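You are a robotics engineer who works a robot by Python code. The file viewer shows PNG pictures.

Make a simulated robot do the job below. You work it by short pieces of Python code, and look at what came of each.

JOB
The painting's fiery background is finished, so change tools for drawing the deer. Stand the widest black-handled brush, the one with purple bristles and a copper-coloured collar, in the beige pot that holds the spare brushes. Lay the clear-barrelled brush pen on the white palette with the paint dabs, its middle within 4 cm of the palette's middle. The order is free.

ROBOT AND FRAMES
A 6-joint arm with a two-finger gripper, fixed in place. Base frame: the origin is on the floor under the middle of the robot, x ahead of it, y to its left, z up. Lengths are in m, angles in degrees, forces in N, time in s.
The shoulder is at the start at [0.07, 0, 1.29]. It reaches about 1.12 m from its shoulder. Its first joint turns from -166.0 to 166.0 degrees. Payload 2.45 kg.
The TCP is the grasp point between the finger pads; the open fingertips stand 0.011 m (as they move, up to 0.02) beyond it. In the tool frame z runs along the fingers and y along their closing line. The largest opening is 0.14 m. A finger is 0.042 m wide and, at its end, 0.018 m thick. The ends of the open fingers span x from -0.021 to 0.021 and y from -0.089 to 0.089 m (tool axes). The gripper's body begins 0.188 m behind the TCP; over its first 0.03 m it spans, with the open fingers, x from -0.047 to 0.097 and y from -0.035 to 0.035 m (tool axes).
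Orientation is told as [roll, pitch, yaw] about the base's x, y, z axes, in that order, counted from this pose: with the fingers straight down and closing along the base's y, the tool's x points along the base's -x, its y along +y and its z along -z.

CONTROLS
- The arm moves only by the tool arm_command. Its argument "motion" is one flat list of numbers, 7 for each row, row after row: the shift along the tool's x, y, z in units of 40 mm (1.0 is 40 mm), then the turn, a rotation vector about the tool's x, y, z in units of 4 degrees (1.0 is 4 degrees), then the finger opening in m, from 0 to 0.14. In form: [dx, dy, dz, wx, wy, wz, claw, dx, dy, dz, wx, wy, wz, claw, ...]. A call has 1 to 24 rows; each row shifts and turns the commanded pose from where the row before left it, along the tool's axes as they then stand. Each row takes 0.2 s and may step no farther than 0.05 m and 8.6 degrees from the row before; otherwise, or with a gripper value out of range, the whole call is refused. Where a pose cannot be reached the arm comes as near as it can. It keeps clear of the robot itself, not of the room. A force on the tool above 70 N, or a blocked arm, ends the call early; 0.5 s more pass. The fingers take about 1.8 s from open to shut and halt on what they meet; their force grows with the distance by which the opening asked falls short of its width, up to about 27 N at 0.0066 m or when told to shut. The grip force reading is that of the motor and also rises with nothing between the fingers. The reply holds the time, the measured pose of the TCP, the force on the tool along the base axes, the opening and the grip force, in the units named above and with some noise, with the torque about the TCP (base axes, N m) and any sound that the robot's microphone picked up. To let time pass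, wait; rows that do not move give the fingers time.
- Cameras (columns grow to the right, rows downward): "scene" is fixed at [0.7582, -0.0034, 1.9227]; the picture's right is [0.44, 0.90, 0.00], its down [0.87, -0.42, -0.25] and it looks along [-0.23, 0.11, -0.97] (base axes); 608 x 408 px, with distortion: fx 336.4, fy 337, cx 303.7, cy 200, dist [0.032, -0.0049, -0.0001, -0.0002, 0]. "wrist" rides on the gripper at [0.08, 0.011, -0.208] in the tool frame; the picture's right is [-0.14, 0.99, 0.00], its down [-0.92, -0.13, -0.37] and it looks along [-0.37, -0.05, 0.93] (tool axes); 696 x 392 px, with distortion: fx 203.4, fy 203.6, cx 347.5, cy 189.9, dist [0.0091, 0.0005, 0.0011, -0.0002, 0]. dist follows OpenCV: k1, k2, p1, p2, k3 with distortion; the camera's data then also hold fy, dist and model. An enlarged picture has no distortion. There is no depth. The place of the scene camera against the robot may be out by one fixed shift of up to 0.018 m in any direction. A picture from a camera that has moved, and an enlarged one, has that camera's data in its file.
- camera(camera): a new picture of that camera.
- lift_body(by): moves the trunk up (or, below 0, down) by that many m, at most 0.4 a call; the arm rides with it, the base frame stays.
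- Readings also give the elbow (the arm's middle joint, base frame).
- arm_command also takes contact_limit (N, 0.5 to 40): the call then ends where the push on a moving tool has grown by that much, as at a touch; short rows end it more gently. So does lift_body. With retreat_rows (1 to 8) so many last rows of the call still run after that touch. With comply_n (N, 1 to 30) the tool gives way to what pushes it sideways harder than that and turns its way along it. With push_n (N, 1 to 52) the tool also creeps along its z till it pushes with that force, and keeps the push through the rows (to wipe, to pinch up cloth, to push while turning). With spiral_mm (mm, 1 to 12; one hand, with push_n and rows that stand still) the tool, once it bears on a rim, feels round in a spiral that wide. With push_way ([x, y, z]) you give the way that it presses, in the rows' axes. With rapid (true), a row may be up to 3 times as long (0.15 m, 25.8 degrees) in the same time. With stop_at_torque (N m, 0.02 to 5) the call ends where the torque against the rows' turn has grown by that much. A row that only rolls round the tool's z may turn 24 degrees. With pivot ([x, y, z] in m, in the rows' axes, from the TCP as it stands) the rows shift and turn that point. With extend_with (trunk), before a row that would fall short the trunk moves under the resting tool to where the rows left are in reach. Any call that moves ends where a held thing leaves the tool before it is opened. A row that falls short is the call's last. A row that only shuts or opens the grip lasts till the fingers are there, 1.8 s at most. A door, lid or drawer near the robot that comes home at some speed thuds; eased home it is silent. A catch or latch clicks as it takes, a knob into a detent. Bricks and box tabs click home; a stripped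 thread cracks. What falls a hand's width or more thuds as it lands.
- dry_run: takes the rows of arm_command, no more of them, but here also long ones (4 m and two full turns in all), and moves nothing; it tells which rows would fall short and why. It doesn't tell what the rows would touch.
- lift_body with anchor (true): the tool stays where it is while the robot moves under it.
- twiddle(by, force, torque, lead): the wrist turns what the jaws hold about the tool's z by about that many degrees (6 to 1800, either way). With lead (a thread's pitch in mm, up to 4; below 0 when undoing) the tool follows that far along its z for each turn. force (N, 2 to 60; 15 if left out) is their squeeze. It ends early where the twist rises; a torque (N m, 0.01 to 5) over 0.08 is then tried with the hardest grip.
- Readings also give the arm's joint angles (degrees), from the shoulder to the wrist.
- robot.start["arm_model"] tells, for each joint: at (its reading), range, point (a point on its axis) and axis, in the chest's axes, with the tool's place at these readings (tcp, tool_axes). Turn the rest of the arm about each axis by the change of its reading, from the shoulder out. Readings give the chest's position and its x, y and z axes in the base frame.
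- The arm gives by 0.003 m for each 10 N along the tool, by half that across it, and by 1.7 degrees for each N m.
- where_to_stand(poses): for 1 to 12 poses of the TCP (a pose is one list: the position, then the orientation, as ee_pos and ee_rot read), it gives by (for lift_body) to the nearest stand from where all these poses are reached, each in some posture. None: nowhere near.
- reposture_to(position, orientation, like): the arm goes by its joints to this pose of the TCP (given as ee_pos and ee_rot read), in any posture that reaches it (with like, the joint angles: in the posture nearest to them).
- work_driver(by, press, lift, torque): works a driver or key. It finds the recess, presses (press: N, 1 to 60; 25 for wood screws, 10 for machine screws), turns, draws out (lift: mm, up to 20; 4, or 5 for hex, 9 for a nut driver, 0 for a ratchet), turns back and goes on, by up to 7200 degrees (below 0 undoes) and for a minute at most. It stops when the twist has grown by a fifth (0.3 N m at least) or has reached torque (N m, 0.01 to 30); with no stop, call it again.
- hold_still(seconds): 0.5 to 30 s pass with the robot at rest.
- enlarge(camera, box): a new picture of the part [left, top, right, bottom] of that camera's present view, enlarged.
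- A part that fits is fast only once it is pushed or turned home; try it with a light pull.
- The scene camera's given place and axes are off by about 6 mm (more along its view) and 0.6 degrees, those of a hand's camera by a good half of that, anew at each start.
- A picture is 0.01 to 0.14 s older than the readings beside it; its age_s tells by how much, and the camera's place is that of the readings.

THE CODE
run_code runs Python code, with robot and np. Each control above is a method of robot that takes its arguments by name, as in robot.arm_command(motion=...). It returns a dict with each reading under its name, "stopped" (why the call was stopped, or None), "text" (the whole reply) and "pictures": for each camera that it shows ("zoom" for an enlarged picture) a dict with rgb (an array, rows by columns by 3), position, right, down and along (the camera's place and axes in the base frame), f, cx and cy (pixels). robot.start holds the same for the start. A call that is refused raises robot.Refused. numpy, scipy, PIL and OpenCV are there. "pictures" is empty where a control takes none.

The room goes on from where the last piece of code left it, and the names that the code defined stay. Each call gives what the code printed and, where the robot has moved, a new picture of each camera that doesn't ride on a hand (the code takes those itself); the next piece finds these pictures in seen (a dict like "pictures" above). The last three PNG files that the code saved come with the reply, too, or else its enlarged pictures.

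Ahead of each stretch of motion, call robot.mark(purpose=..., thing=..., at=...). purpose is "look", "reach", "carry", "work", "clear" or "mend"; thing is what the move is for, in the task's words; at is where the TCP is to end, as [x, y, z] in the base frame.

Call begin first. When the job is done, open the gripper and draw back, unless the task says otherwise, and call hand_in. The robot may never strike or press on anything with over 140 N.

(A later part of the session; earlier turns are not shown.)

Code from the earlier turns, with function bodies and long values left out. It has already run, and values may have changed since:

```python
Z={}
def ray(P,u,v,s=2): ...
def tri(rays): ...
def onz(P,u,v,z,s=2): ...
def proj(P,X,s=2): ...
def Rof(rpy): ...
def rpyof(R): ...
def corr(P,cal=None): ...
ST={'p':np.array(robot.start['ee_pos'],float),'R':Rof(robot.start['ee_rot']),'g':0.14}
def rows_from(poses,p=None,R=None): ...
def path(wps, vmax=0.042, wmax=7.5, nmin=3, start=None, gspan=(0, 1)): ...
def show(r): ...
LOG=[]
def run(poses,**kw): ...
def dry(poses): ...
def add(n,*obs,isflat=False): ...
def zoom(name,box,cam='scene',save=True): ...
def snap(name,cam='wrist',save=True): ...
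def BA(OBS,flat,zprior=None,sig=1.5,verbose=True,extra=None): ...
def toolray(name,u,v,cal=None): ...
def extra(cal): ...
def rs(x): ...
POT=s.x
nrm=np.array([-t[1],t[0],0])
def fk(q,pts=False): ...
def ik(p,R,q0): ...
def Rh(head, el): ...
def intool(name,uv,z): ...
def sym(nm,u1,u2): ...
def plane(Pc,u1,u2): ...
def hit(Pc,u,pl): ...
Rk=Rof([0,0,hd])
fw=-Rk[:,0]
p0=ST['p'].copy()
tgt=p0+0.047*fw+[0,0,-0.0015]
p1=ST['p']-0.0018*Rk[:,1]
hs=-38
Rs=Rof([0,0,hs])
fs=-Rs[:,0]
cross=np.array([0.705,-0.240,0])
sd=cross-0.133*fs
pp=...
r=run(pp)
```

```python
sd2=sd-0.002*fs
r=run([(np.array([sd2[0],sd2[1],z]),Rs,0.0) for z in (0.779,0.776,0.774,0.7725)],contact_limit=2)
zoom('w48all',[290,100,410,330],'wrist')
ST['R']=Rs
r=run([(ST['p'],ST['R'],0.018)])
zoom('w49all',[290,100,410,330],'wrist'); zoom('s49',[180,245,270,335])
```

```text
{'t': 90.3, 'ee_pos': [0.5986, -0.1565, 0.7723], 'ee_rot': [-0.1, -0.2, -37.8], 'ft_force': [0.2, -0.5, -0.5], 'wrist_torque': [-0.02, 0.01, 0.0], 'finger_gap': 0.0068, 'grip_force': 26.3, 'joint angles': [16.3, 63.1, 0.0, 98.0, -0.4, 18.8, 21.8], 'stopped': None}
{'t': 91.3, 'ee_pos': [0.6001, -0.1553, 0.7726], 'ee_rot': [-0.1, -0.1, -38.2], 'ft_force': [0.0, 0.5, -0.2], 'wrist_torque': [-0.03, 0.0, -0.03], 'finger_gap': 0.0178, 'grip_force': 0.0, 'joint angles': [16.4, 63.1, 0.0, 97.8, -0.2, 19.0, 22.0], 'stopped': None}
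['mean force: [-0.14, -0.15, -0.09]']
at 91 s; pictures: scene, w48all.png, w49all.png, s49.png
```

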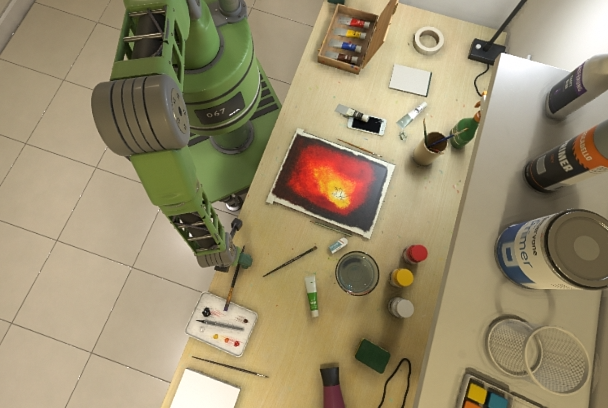

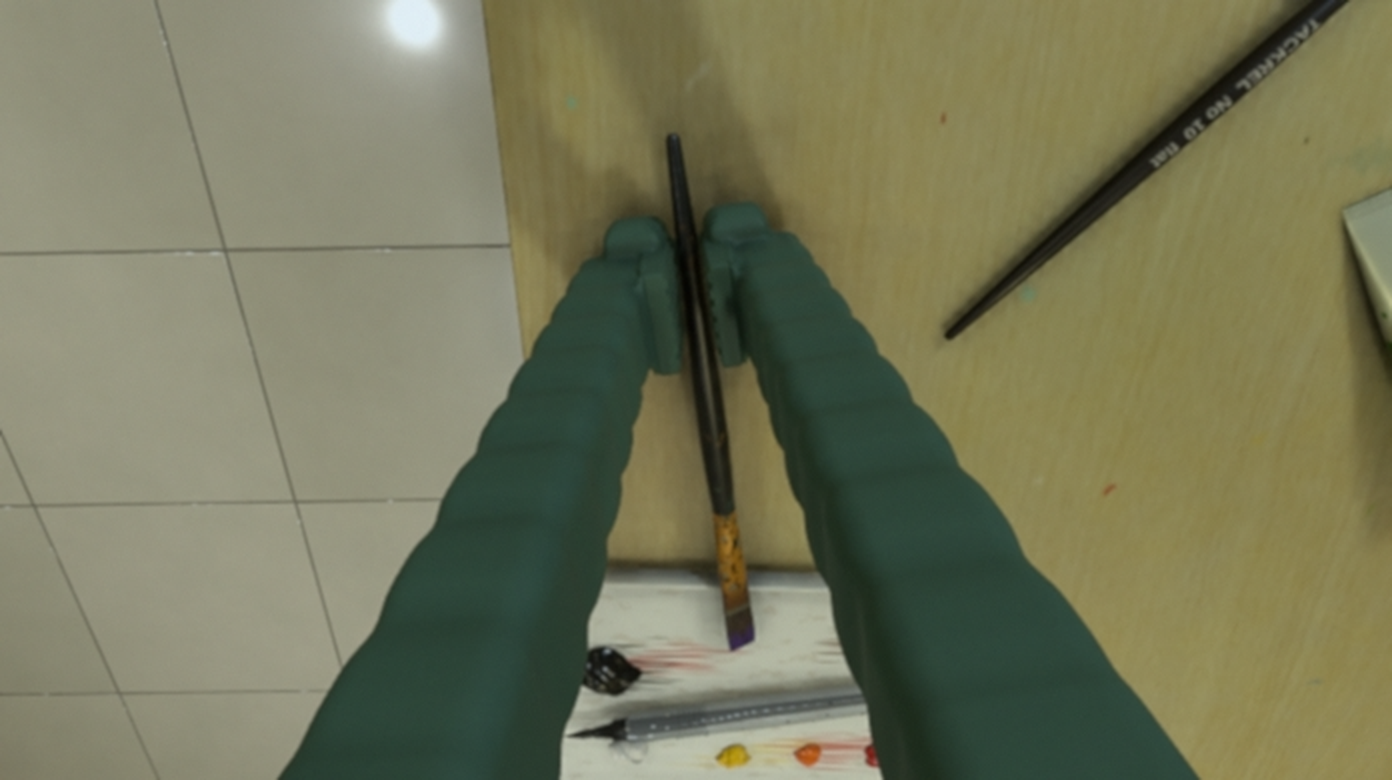

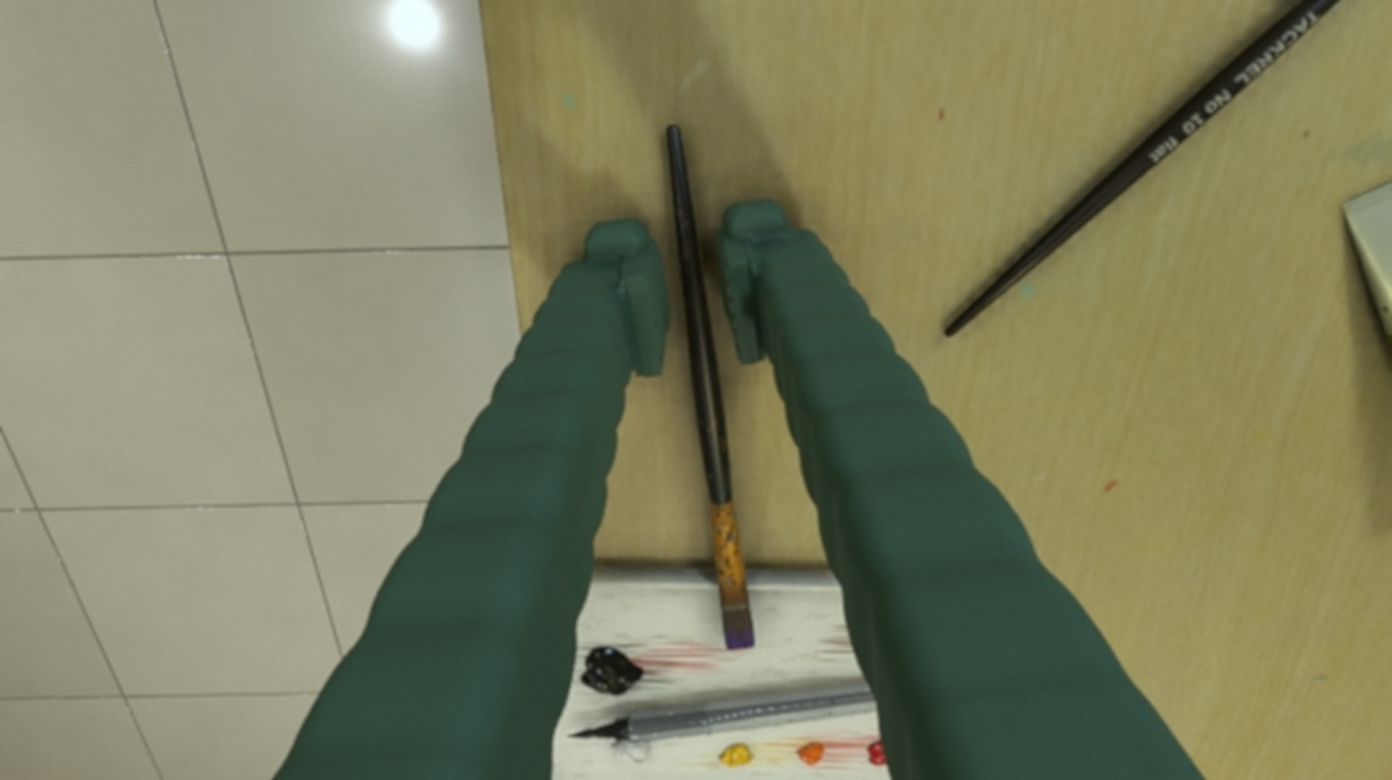

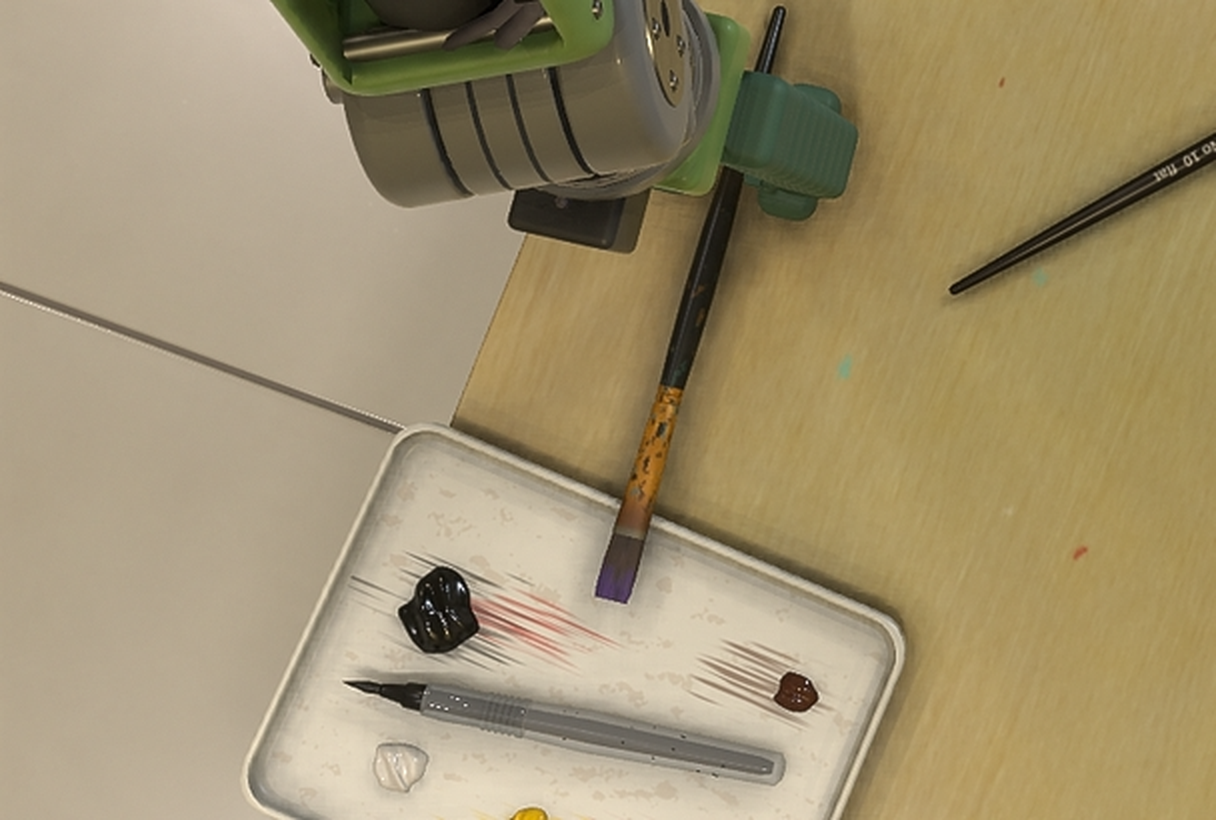

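```python
S=corr(Z['s49']); Wc=corr(Z['w49all'])
E,_=tri([ray(S,780,6),ray(Wc,673,125)]); T,_=tri([ray(S,612,601),ray(Wc,739,648)]); F,_=tri([ray(S,672,388),ray(Wc,721,503)])
print(E,F,T,np.linalg.norm(T-E))
E2=onz(Wc,673,125,0.7523); T2=onz(Wc,739,648,0.766); print(E2,T2)
fs=T2-E2; fs[2]=0; fs/=np.linalg.norm(fs); hs=np.degrees(np.arctan2(fs[1],fs[0])); print(hs)
for u in [(612,497),(660,517)]:
    q=onz(S,*u,0.7612); print('rim outer',q,(q-E2)@fs)
Rs=Rof([0,0,hs]); g3=E2+0.141*fs
robot.mark(purpose='reach',thing='widest black-handled brush (at its collar)',at=[float(g3[0]),float(g3[1]),0.7705])
pp=path([([ST['p'][0]+0.03*fs[0],ST['p'][1]+0.03*fs[1],0.777],Rs,0.023),([g3[0],g3[1],0.775],Rs,0.023)],vmax=0.024)
r=run(pp)
zoom('w50br',[305,120,405,235],'wrist')
```

```text
[ 0.5596 -0.123   0.7521] [ 0.6696 -0.2126  0.7604] [ 0.7273 -0.26    0.7619] 0.21681680998274783
[ 0.5596 -0.1219  0.7523] [ 0.7238 -0.2568  0.766 ]
-39.391204759405305
rim outer [ 0.6947 -0.2466  0.7612] 0.18354919379405857
rim outer [ 0.7085 -0.234   0.7612] 0.18619753042550377
{'t': 93.1, 'ee_pos': [0.6699, -0.2128, 0.7775], 'ee_rot': [-0.2, -0.1, -39.1], 'ft_force': [-0.8, 0.7, -0.1], 'wrist_torque': [0.03, 0.0, -0.03], 'finger_gap': 0.0229, 'grip_force': 0.1, 'joint angles': [19.5, 68.8, 0.0, 79.8, -0.1, 31.5, 19.8], 'stopped': None}
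at 93 s; pictures: scene, w50br.png
```

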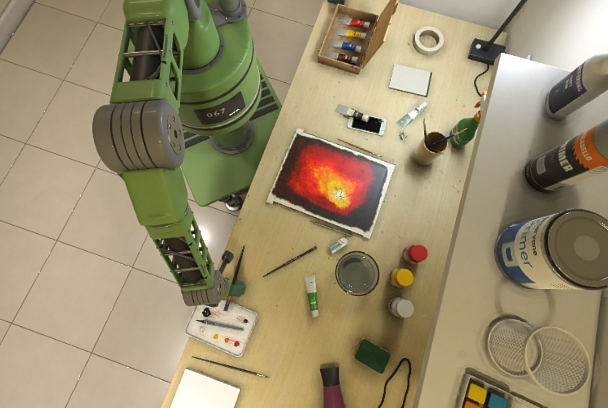

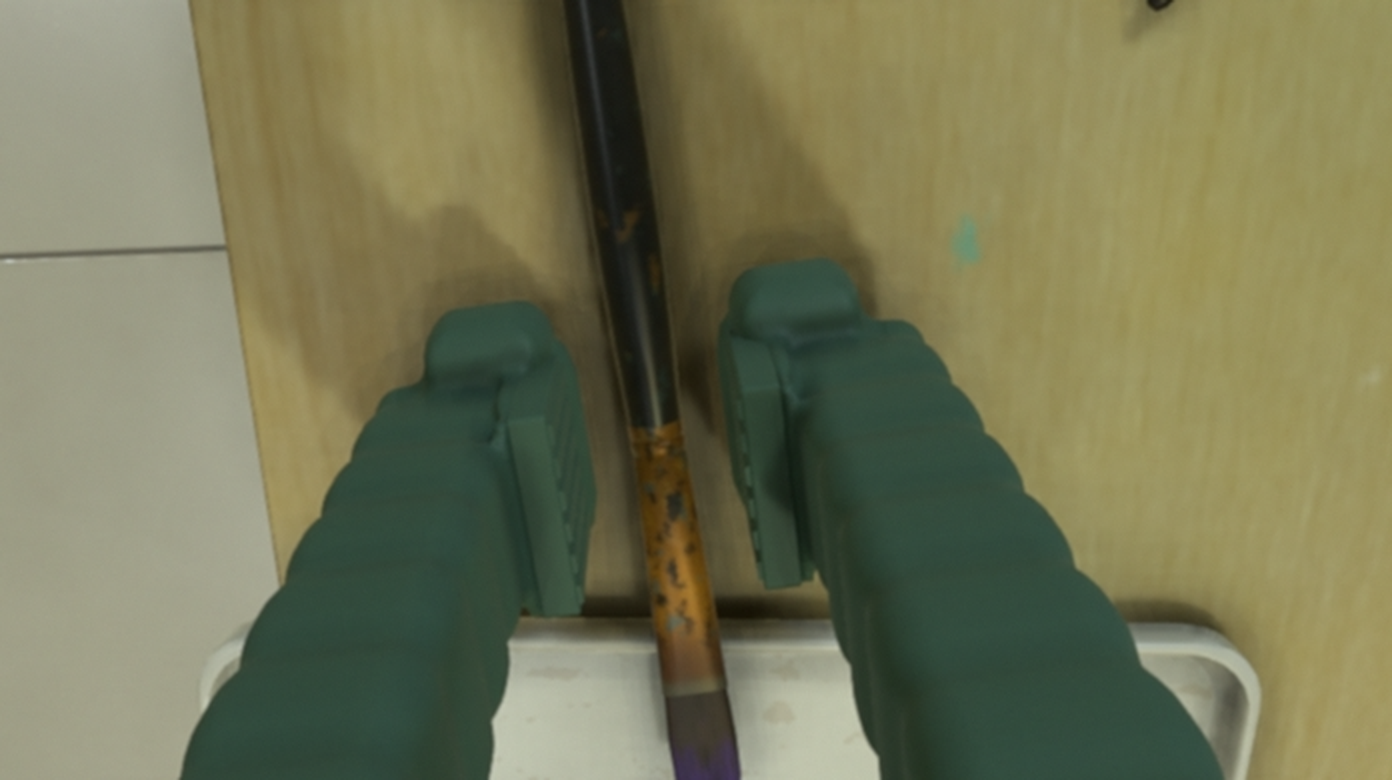

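```python
print(ST)
print(g3, fs, hs, E2)
snap('w_pre','wrist')
zoom('s_pre',[150,215,330,365])
```

```text
{'p': array([ 0.6686, -0.2114,  0.775 ]), 'R': array([[-0.7728,  0.6346,  0.    ],
       [ 0.6346,  0.7728,  0.    ],
       [ 0.    ,  0.    , -1.    ]]), 'g': np.float64(0.023)}
[ 0.6686 -0.2114  0.7523] [ 0.7728 -0.6346  0.    ] -39.391204759405305 [ 0.5596 -0.1219  0.7523]
at 93 s; pictures: w_pre.png, s_pre.png
```

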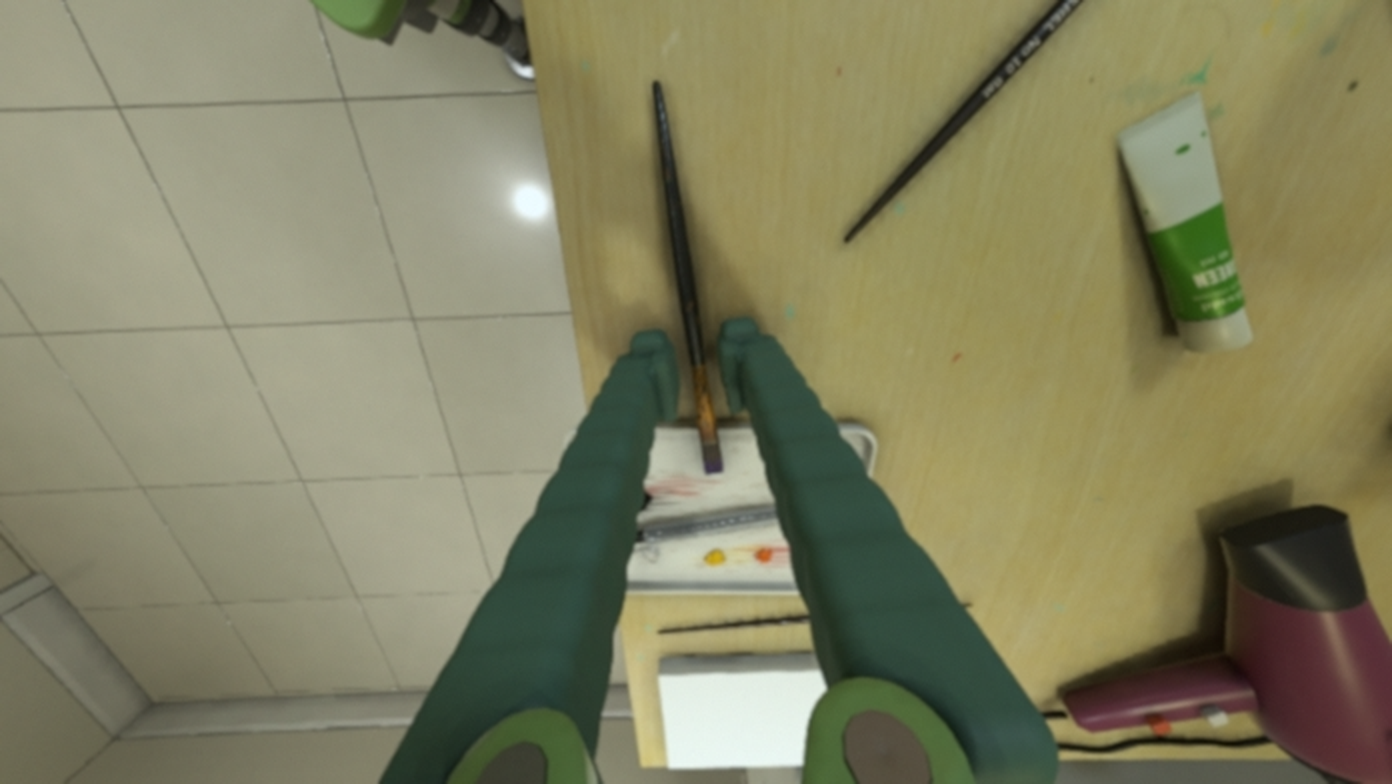

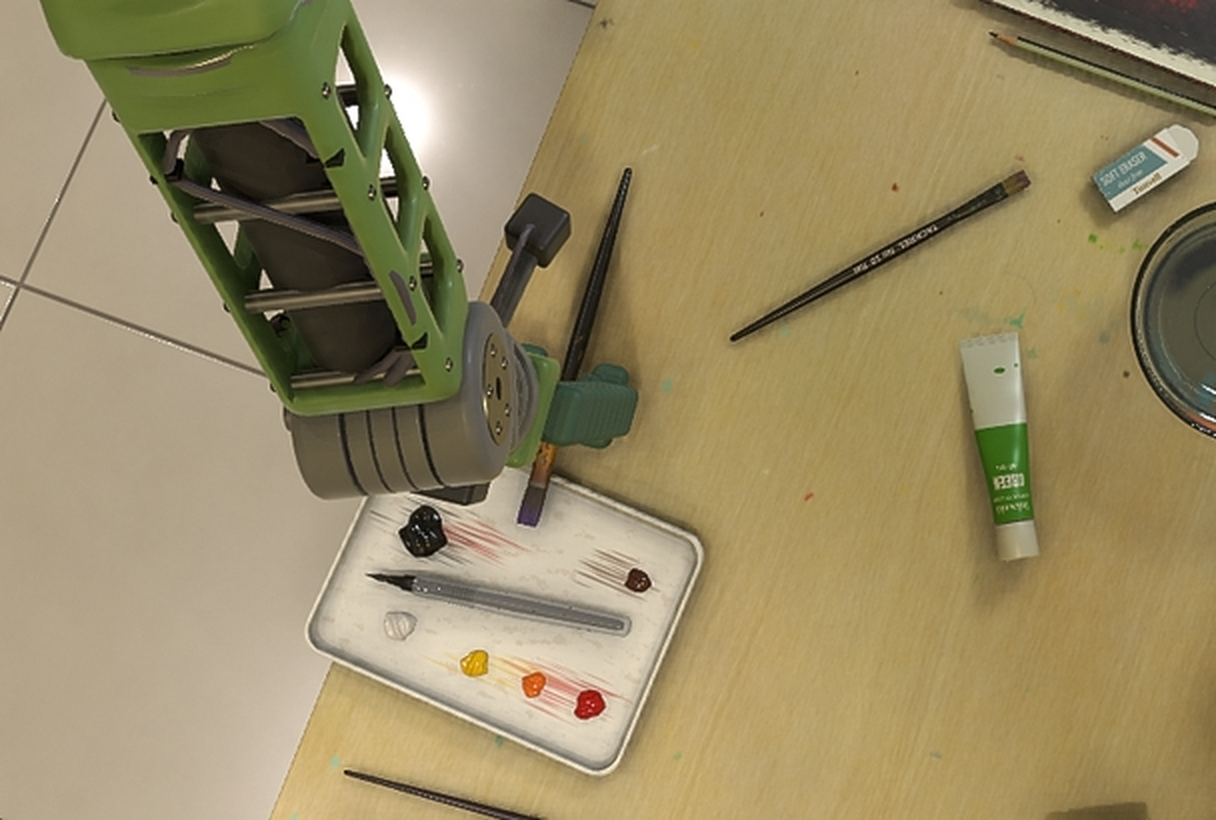

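```python
p0=ST['p'].copy()
poses=[(np.r_[p0[:2],z],Rs,0.023) for z in (0.772,0.7695,0.7675)]
r=run(poses,contact_limit=3)
print(r['ee_pos'],r['stopped'])
zoom('w_dn',[290,130,410,250],'wrist')
```

```text
{'t': 94.4, 'ee_pos': [0.6692, -0.2125, 0.7696], 'ee_rot': [-0.2, -0.1, -39.1], 'ft_force': [-0.5, -0.1, 0.1], 'wrist_torque': [-0.03, 0.02, -0.02], 'finger_gap': 0.0229, 'grip_force': 0.1, 'joint angles': [19.4, 69.4, 0.0, 79.7, -0.1, 30.9, 19.9], 'stopped': "stopped in row 3: the force on the tool changed by as much as was asked; the commanded pose now lies on the row's line, as far along as the tool got"}
["stopped in row 3: the force on the tool changed by as much as was asked; the commanded pose now lies on the row's line, as far along as the tool got"]
[0.6692, -0.2125, 0.7696] stopped in row 3: the force on the tool changed by as much as was asked; the commanded pose now lies on the row's line, as far along as the tool got
at 94 s; pictures: scene, w_dn.png
```

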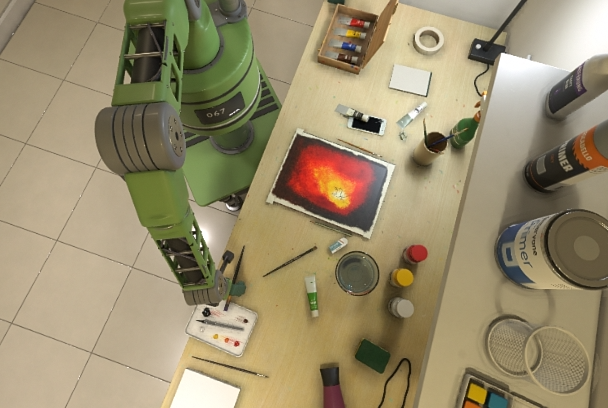

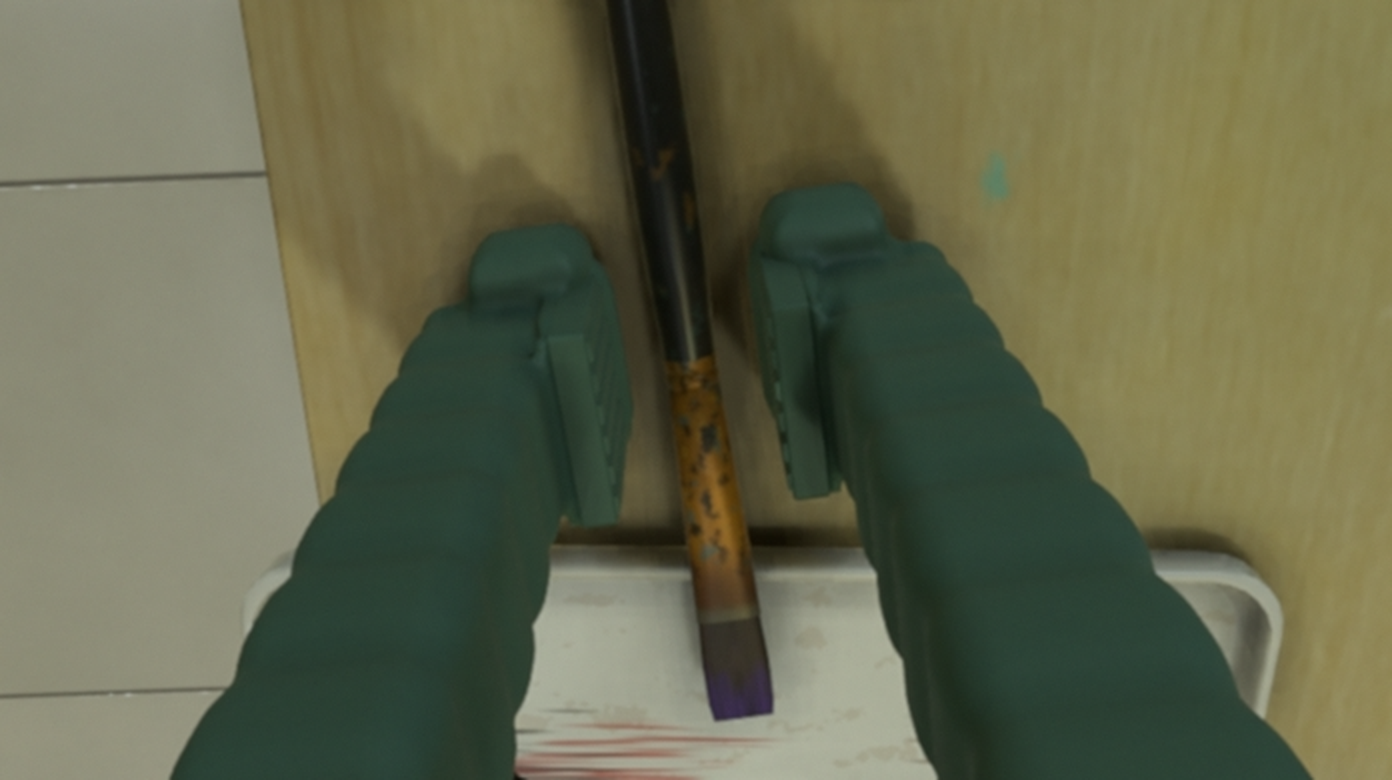

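```python
p0=ST['p'].copy(); R0=ST['R']
r=run([(p0,R0,0.0),(p0,R0,0.0),(p0,R0,0.0)])
zoom('w_cl',[290,130,410,250],'wrist')
```

```text
{'t': 95.9, 'ee_pos': [0.6693, -0.2124, 0.7696], 'ee_rot': [-0.2, -0.1, -39.1], 'ft_force': [0.1, 0.3, 0.2], 'wrist_torque': [0.01, -0.02, 0.0], 'finger_gap': 0.0102, 'grip_force': 27.0, 'joint angles': [19.4, 69.4, 0.0, 79.7, -0.1, 30.9, 19.9], 'stopped': None}
['mean force: [0.12, 0.06, -0.06]']
at 96 s; pictures: scene, w_cl.png
```

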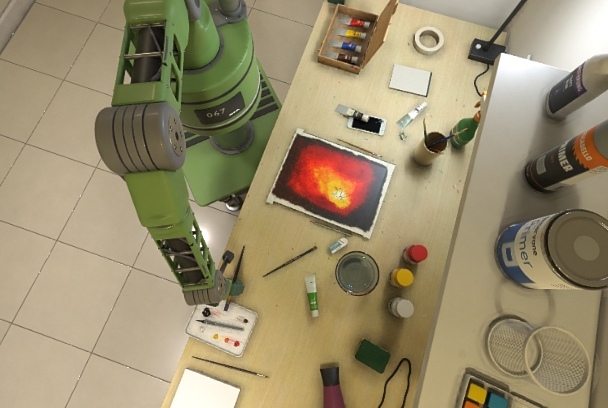

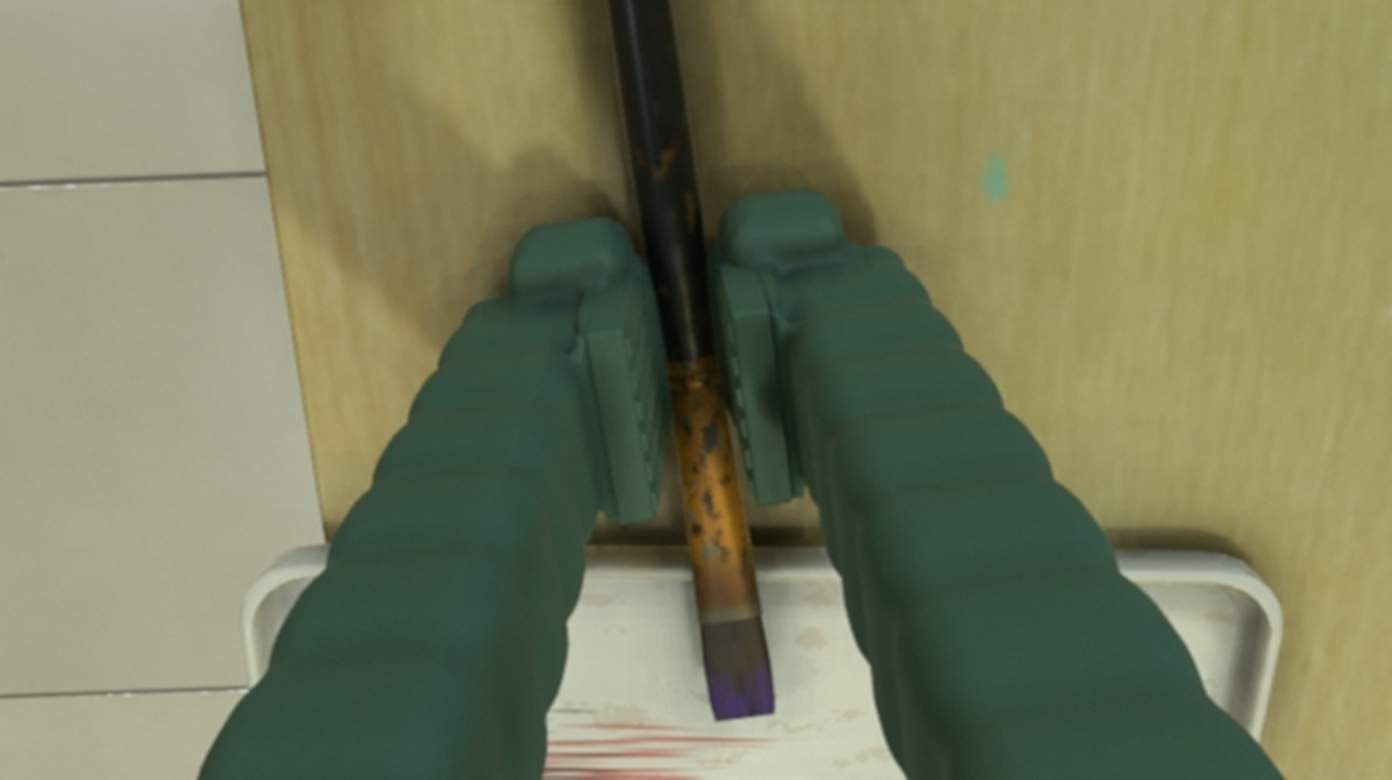

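```python
robot.mark(purpose='carry',thing='purple-bristled brush',at=[0.545,0.585,0.90])
p0=ST['p'].copy(); R0=ST['R']
r=run([(p0+[0,0,z],R0,0.0) for z in (0.004,0.012,0.022,0.028)])
zoom('w_lift',[230,20,470,260],'wrist')
zoom('s_lift',[150,215,330,365])
```

```text
{'t': 97.2, 'ee_pos': [0.6707, -0.2104, 0.7989], 'ee_rot': [-0.2, -0.2, -39.1], 'ft_force': [0.3, -0.5, 0.3], 'wrist_torque': [0.01, 0.04, -0.02], 'finger_gap': 0.0102, 'grip_force': 27.2, 'joint angles': [19.3, 66.1, 0.0, 81.6, -0.1, 32.2, 19.9], 'stopped': None}
at 97 s; pictures: scene, w_lift.png, s_lift.png
```

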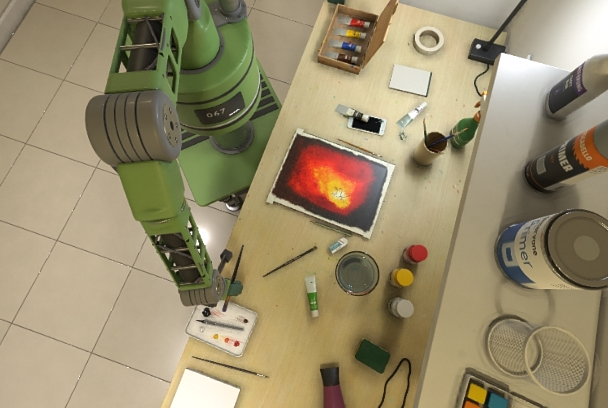

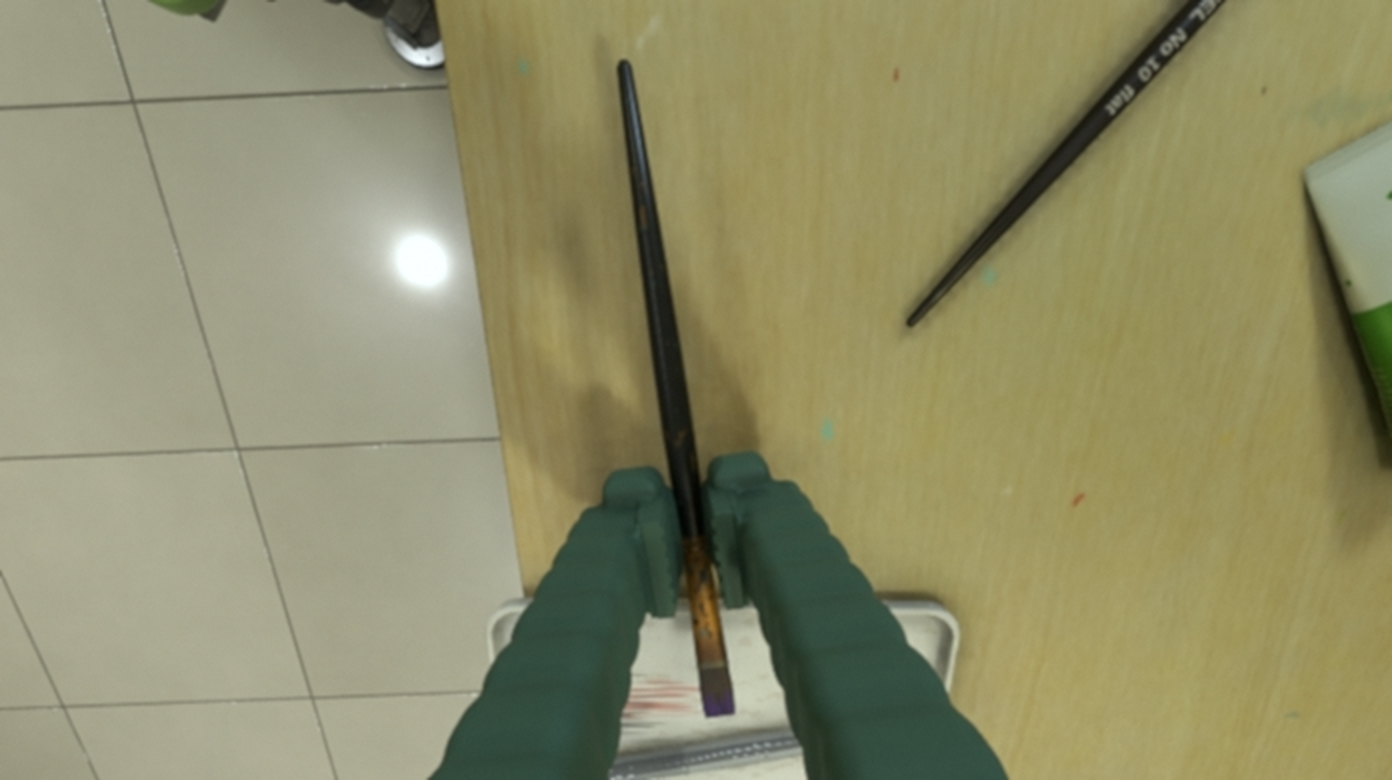

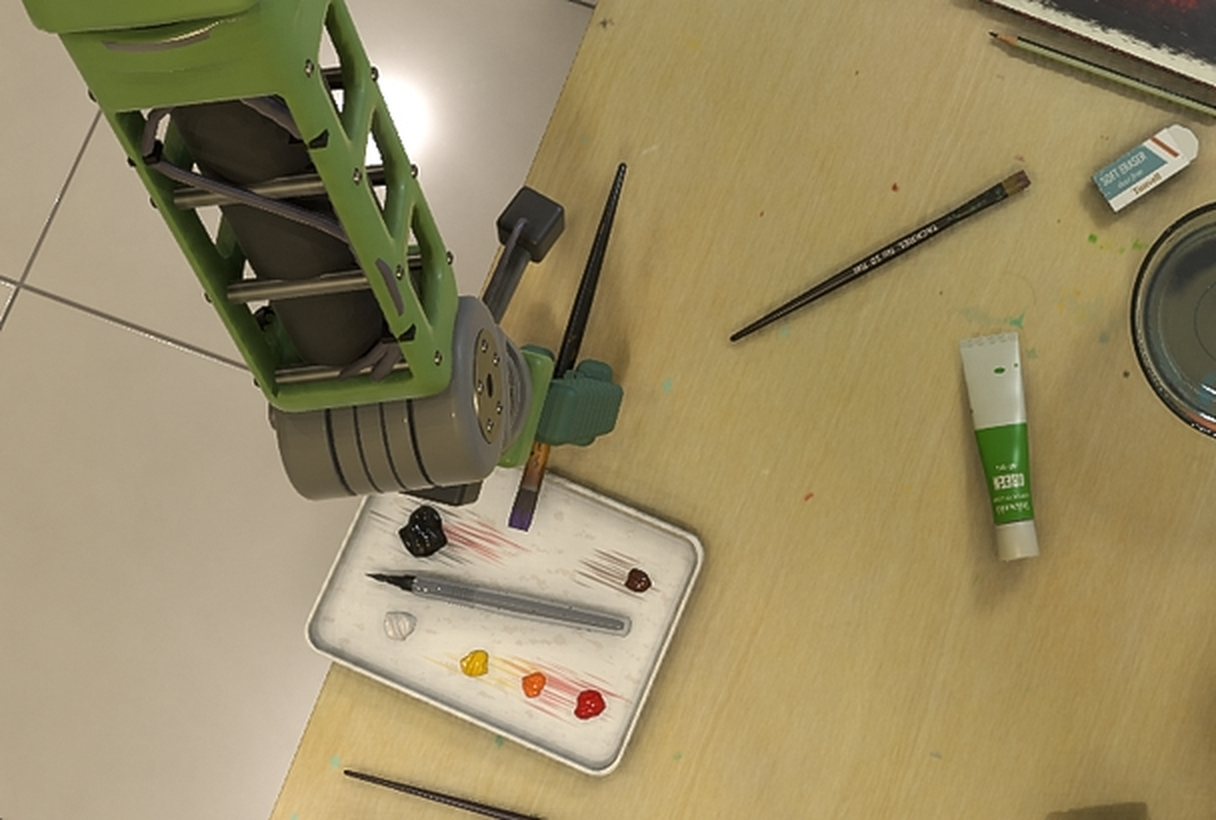

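```python
for nm,uv,z in (('end',(624,60),0.0176),('ferr',(693,538),0.0096),('tip',(720,715),0.0055)):
    print(nm,intool('w_lift',uv,z))
zoom('s_pot',[395,105,485,175])
q=np.array(LOG[-1]['joint angles']) if 'joint angles' in LOG[-1] else None
print(LOG[-1].keys(), POT)
wps=[((0.64,-0.10,0.865),Rh(-12,4),0.0),((0.585,0.16,0.945),Rh(45,28),0.0),((0.555,0.36,1.01),Rh(80,60),0.0),((0.546,0.49,1.035),Rh(93,85),0.0)]
poses=path(wps,vmax=0.036,wmax=6.0)
print(len(poses))
for p,R,g in poses:
    q,c=ik(p,R,q)
    e=p+R@np.array([0.141,0,0.0176]); w=p-R[:,2]*0.3
    print(np.round(p,3),np.round(q,0),'%.1e'%c,'end',np.round(e,3),'s_w %.2f'%(w[:2]@nrm[:2]))
dry(poses)
```

```text
end (array([ 0.3865, -0.0187,  0.0176]), array([ 0.2509, -0.2358,  0.7806]))
ferr (array([ 0.8804, -0.4272,  0.0096]), array([-0.2498,  0.1641,  0.7903]))
tip (array([ 1.1508, -0.6474,  0.0055]), array([-0.5207,  0.3838,  0.7954]))
dict_keys(['stopped', 'text', 't', 'ee_pos', 'ee_rot', 'ft_force', 'wrist_torque', 'finger_gap', 'grip_force', 'joint angles', 'elbow', "joints allow a turn about the tool's z of", 'trunk travel left (down, up)', 'chest position', 'chest axes', 'pictures']) [0.545  0.6    0.0408 0.0411 0.1112]
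27
[ 0.666 -0.199  0.806] [18. 64.  0. 84. -0. 31. 22.] 1.2e-23 end [ 0.558 -0.108  0.788] s_w 0.33
[ 0.659 -0.173  0.824] [16. 61.  0. 90. -0. 28. 27.] 4.8e-21 end [ 0.556 -0.077  0.803] s_w 0.34
[ 0.65  -0.141  0.844] [14. 57.  0. 96. -0. 25. 33.] 7.1e-19 end [ 0.554 -0.039  0.821] s_w 0.35
[ 0.642 -0.11   0.86 ] [ 11.  53.   0. 100.  -1.  23.  40.] 1.9e-18 end [ 0.553 -0.003  0.836] s_w 0.37
[ 0.636 -0.081  0.873] [  8.  50.   0. 105.   2.  19.  37.] 2.3e-19 end [0.542 0.023 0.846] s_w 0.37
[ 0.629 -0.053  0.883] [  7.  48.   0. 110.   8.  15.  27.] 5.1e-27 end [0.527 0.041 0.853] s_w 0.37
[ 0.623 -0.025  0.892] [  5.  46.   0. 114.  19.  11.  13.] 5.1e-25 end [0.513 0.058 0.859] s_w 0.37
[0.617 0.001 0.901] [  3.  44.   0. 117.  37.   9.  -9.] 1.0e-20 end [0.501 0.074 0.863] s_w 0.37
[0.611 0.028 0.908] [  1.  42.   0. 120.  64.   8. -40.] 2.7e-20 end [0.49  0.089 0.866] s_w 0.37
[0.605 0.054 0.915] [ -1.  41.   0. 123.  90.   9. -70.] 8.2e-21 end [0.481 0.103 0.869] s_w 0.38
[0.6   0.079 0.922] [ -2.  40.   0. 125. 106.  11. -89.] 2.9e-21 end [0.473 0.117 0.871] s_w 0.38
[0.595 0.105 0.929] [  -4.   39.    0.  127.  114.   14. -102.] 2.6e-26 end [0.467 0.131 0.873] s_w 0.38
[0.59  0.131 0.936] [  -6.   39.    0.  128.  119.   16. -111.] 2.1e-16 end [0.463 0.145 0.875] s_w 0.38
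[0.585 0.158 0.944] [  -7.   38.    0.  129.  121.   19. -117.] 1.5e-17 end [0.46  0.159 0.878] s_w 0.39
[0.581 0.184 0.953] [  -8.   38.    0.  130.  119.   24. -119.] 6.0e-20 end [0.458 0.18  0.882] s_w 0.38
[0.576 0.211 0.962] [  -8.   39.    0.  130.  117.   30. -121.] 4.2e-20 end [0.456 0.202 0.886] s_w 0.38
[0.572 0.237 0.972] [  -8.   40.    0.  130.  115.   35. -123.] 3.1e-20 end [0.456 0.224 0.891] s_w 0.38
[0.567 0.264 0.981] [  -8.   41.    0.  129.  113.   40. -124.] 2.5e-20 end [0.455 0.247 0.895] s_w 0.39
[0.563 0.29  0.99 ] [  -9.   42.    0.  128.  111.   45. -126.] 2.2e-20 end [0.456 0.271 0.899] s_w 0.40
[0.56  0.317 0.998] [ -10.   44.    0.  126.  109.   50. -127.] 1.9e-20 end [0.457 0.296 0.902] s_w 0.41
[0.557 0.345 1.006] [ -11.   46.    0.  123.  106.   54. -129.] 2.0e-20 end [0.459 0.322 0.905] s_w 0.42
[0.554 0.373 1.013] [ -12.   49.    0.  120.  105.   59. -129.] 4.0e-20 end [0.46  0.352 0.908] s_w 0.44
[0.551 0.401 1.019] [ -13.   53.    0.  117.  105.   65. -130.] 1.4e-19 end [0.459 0.386 0.912] s_w 0.46
[0.549 0.431 1.025] [ -15.   57.    0.  113.  104.   71. -130.] 1.7e-19 end [0.459 0.422 0.916] s_w 0.48
[0.547 0.46  1.03 ] [ -17.   61.    0.  108.  105.   76. -129.] 2.6e-19 end [0.458 0.457 0.92 ] s_w 0.50
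[0.546 0.48  1.033] [ -18.   64.    0.  104.  105.   80. -129.] 7.1e-22 end [0.457 0.481 0.923] s_w 0.52
[0.546 0.49  1.035] [ -19.   65.    0.  102.  105.   81. -128.] 2.4e-26 end [0.457 0.494 0.924] s_w 0.53
every row is in reach
at 97 s; pictures: scene, s_pot.png
```

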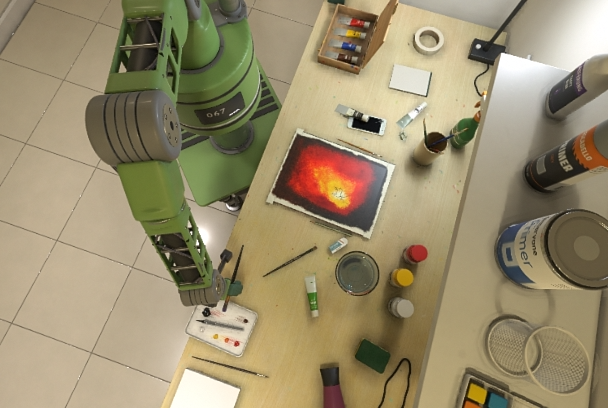

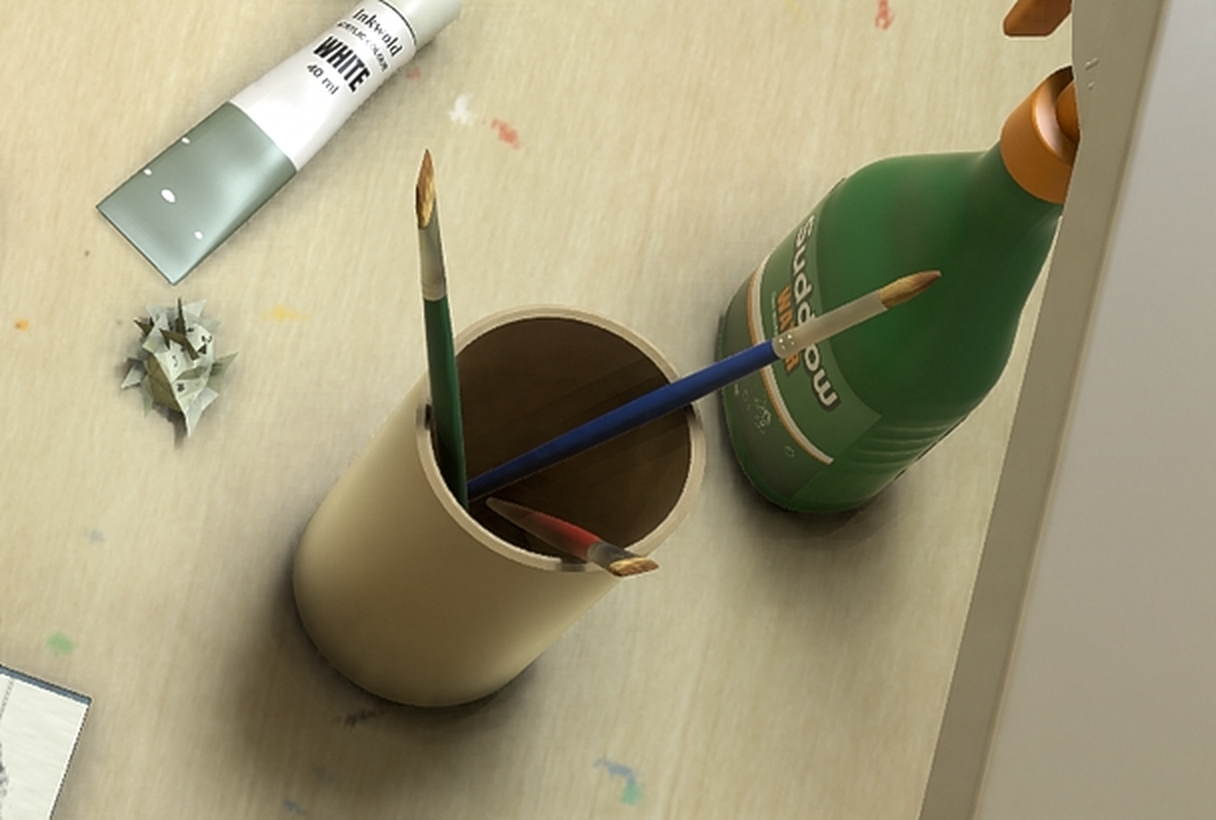

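```python
R0=np.diag([-1.,1.,-1.])
print(np.round(Rof([0,0,0]),3)); print(np.round(Rof(LOG[-1]['ee_rot']),3)); print(np.round(ST['R'],3), ST['p'])
def toolz(name,uv,z):
    o,d=toolray(name,*uv); return o+d*(z-o[2])/d[2]
for nm,uv,z in (('end',(624,60),0.0176),('ferr',(693,538),0.0096),('tip',(720,715),0.0055)):
    print(nm,np.round(toolz('w_lift',uv,z),4))
q=np.array(LOG[-1]['joint angles'])
wps=[((0.64,-0.10,0.865),Rh(-12,4),0.0),((0.585,0.16,0.945),Rh(45,28),0.0),((0.555,0.36,1.01),Rh(80,60),0.0),((0.546,0.49,1.035),Rh(93,85),0.0)]
poses=path(wps,vmax=0.036,wmax=6.0)
print(len(poses))
for p,R,g in poses:
    q,c=ik(p,R,q)
    e=p+R@np.array([0.141,0,0.0176]); w=p-R[:,2]*0.3
    print(np.round(p,3),np.round(q,0),'%.1e'%c,'end',np.round(e,3),'s_w %.2f'%(w[:2]@nrm[:2]))
dry(poses)
```

```text
[[-1.  0.  0.]
 [ 0.  1.  0.]
 [ 0.  0. -1.]]
[[-0.776  0.631  0.001]
 [ 0.631  0.776 -0.005]
 [-0.003 -0.003 -1.   ]]
[[-0.776  0.631 -0.001]
 [ 0.631  0.776 -0.004]
 [-0.002 -0.003 -1.   ]] [ 0.6692 -0.2125  0.7976]
end [0.1408 0.0006 0.0176]
ferr [-0.0004 -0.0002  0.0096]
tip [-0.072  -0.0001  0.0055]
28
[ 0.666 -0.202  0.805] [19. 65.  0. 84. -0. 31. 18.] 4.9e-26 end [ 0.553 -0.118  0.786] s_w 0.33
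[ 0.661 -0.182  0.819] [17. 62.  0. 88. -1. 29. 15.] 1.6e-22 end [ 0.541 -0.108  0.798] s_w 0.34
[ 0.654 -0.156  0.835] [15. 59.  0. 93. -1. 26. 11.] 1.7e-21 end [ 0.527 -0.096  0.812] s_w 0.35
[ 0.647 -0.13   0.85 ] [13. 55.  0. 97. -1. 24.  7.] 2.5e-21 end [ 0.515 -0.084  0.825] s_w 0.36
[ 0.641 -0.105  0.863] [ 10.  53.   0. 101.  -0.  22.   3.] 5.7e-22 end [ 0.505 -0.073  0.836] s_w 0.37
[ 0.635 -0.078  0.874] [  9.  50.   0. 106.   3.  18.  -4.] 1.1e-16 end [ 0.498 -0.06   0.842] s_w 0.37
[ 0.629 -0.052  0.883] [  7.  48.   0. 110.  11.  14. -15.] 1.8e-26 end [ 0.492 -0.047  0.846] s_w 0.37
[ 0.623 -0.026  0.892] [  5.  46.   0. 114.  23.  11. -31.] 4.7e-24 end [ 0.488 -0.034  0.849] s_w 0.37
[0.617 0.001 0.9  ] [  3.  44.   0. 117.  42.   9. -55.] 1.1e-20 end [ 0.485 -0.02   0.851] s_w 0.37
[0.611 0.027 0.908] [  2.  42.   0. 120.  69.   8. -85.] 1.1e-22 end [ 0.484 -0.006  0.852] s_w 0.37
[0.605 0.054 0.915] [  -0.   41.    0.  123.   92.    9. -112.] 6.9e-21 end [0.485 0.009 0.854] s_w 0.37
[0.6   0.08  0.922] [  -2.   40.    0.  125.  106.   12. -130.] 2.0e-22 end [0.488 0.025 0.856] s_w 0.37
[0.595 0.107 0.929] [  -4.   39.    0.  127.  114.   14. -142.] 9.7e-28 end [0.491 0.041 0.857] s_w 0.38
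[0.59  0.134 0.937] [  -6.   39.    0.  128.  118.   17. -150.] 8.3e-17 end [0.496 0.059 0.86 ] s_w 0.38
[0.585 0.16  0.945] [  -7.   38.    0.  129.  120.   19. -156.] 1.0e-17 end [0.503 0.078 0.863] s_w 0.39
[0.58  0.187 0.954] [  -7.   38.    0.  130.  119.   25. -158.] 7.0e-20 end [0.508 0.104 0.864] s_w 0.38
[0.576 0.213 0.963] [  -8.   39.    0.  130.  117.   30. -160.] 3.9e-20 end [0.513 0.131 0.865] s_w 0.38
[0.571 0.239 0.972] [  -8.   40.    0.  130.  114.   36. -162.] 2.8e-20 end [0.518 0.16  0.867] s_w 0.38
[0.567 0.265 0.981] [  -8.   41.    0.  129.  112.   41. -163.] 2.4e-20 end [0.524 0.19  0.869] s_w 0.39
[0.563 0.292 0.99 ] [  -9.   43.    0.  128.  110.   45. -165.] 1.9e-20 end [0.53  0.221 0.872] s_w 0.40
[0.56  0.319 0.999] [ -10.   44.    0.  126.  108.   50. -166.] 1.7e-20 end [0.536 0.253 0.875] s_w 0.41
[0.556 0.346 1.006] [ -11.   47.    0.  123.  106.   54. -168.] 1.7e-20 end [0.542 0.288 0.878] s_w 0.42
[0.554 0.374 1.013] [ -12.   50.    0.  120.  105.   60. -168.] 3.8e-20 end [0.546 0.325 0.88 ] s_w 0.44
[0.551 0.402 1.019] [ -13.   53.    0.  116.  104.   65. -168.] 1.2e-19 end [0.546 0.367 0.882] s_w 0.46
[0.549 0.431 1.025] [ -15.   57.    0.  112.  104.   71. -168.] 1.5e-19 end [0.546 0.409 0.885] s_w 0.48
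[0.547 0.46  1.03 ] [ -17.   61.    0.  107.  104.   76. -168.] 2.3e-19 end [0.546 0.452 0.888] s_w 0.50
[0.546 0.48  1.033] [ -18.   64.    0.  103.  104.   80. -167.] 6.0e-22 end [0.546 0.481 0.891] s_w 0.52
[0.546 0.49  1.035] [ -19.   65.    0.  101.  105.   81. -167.] 9.9e-27 end [0.546 0.495 0.893] s_w 0.53
every row is in reach
at 97 s; pictures: scene
```

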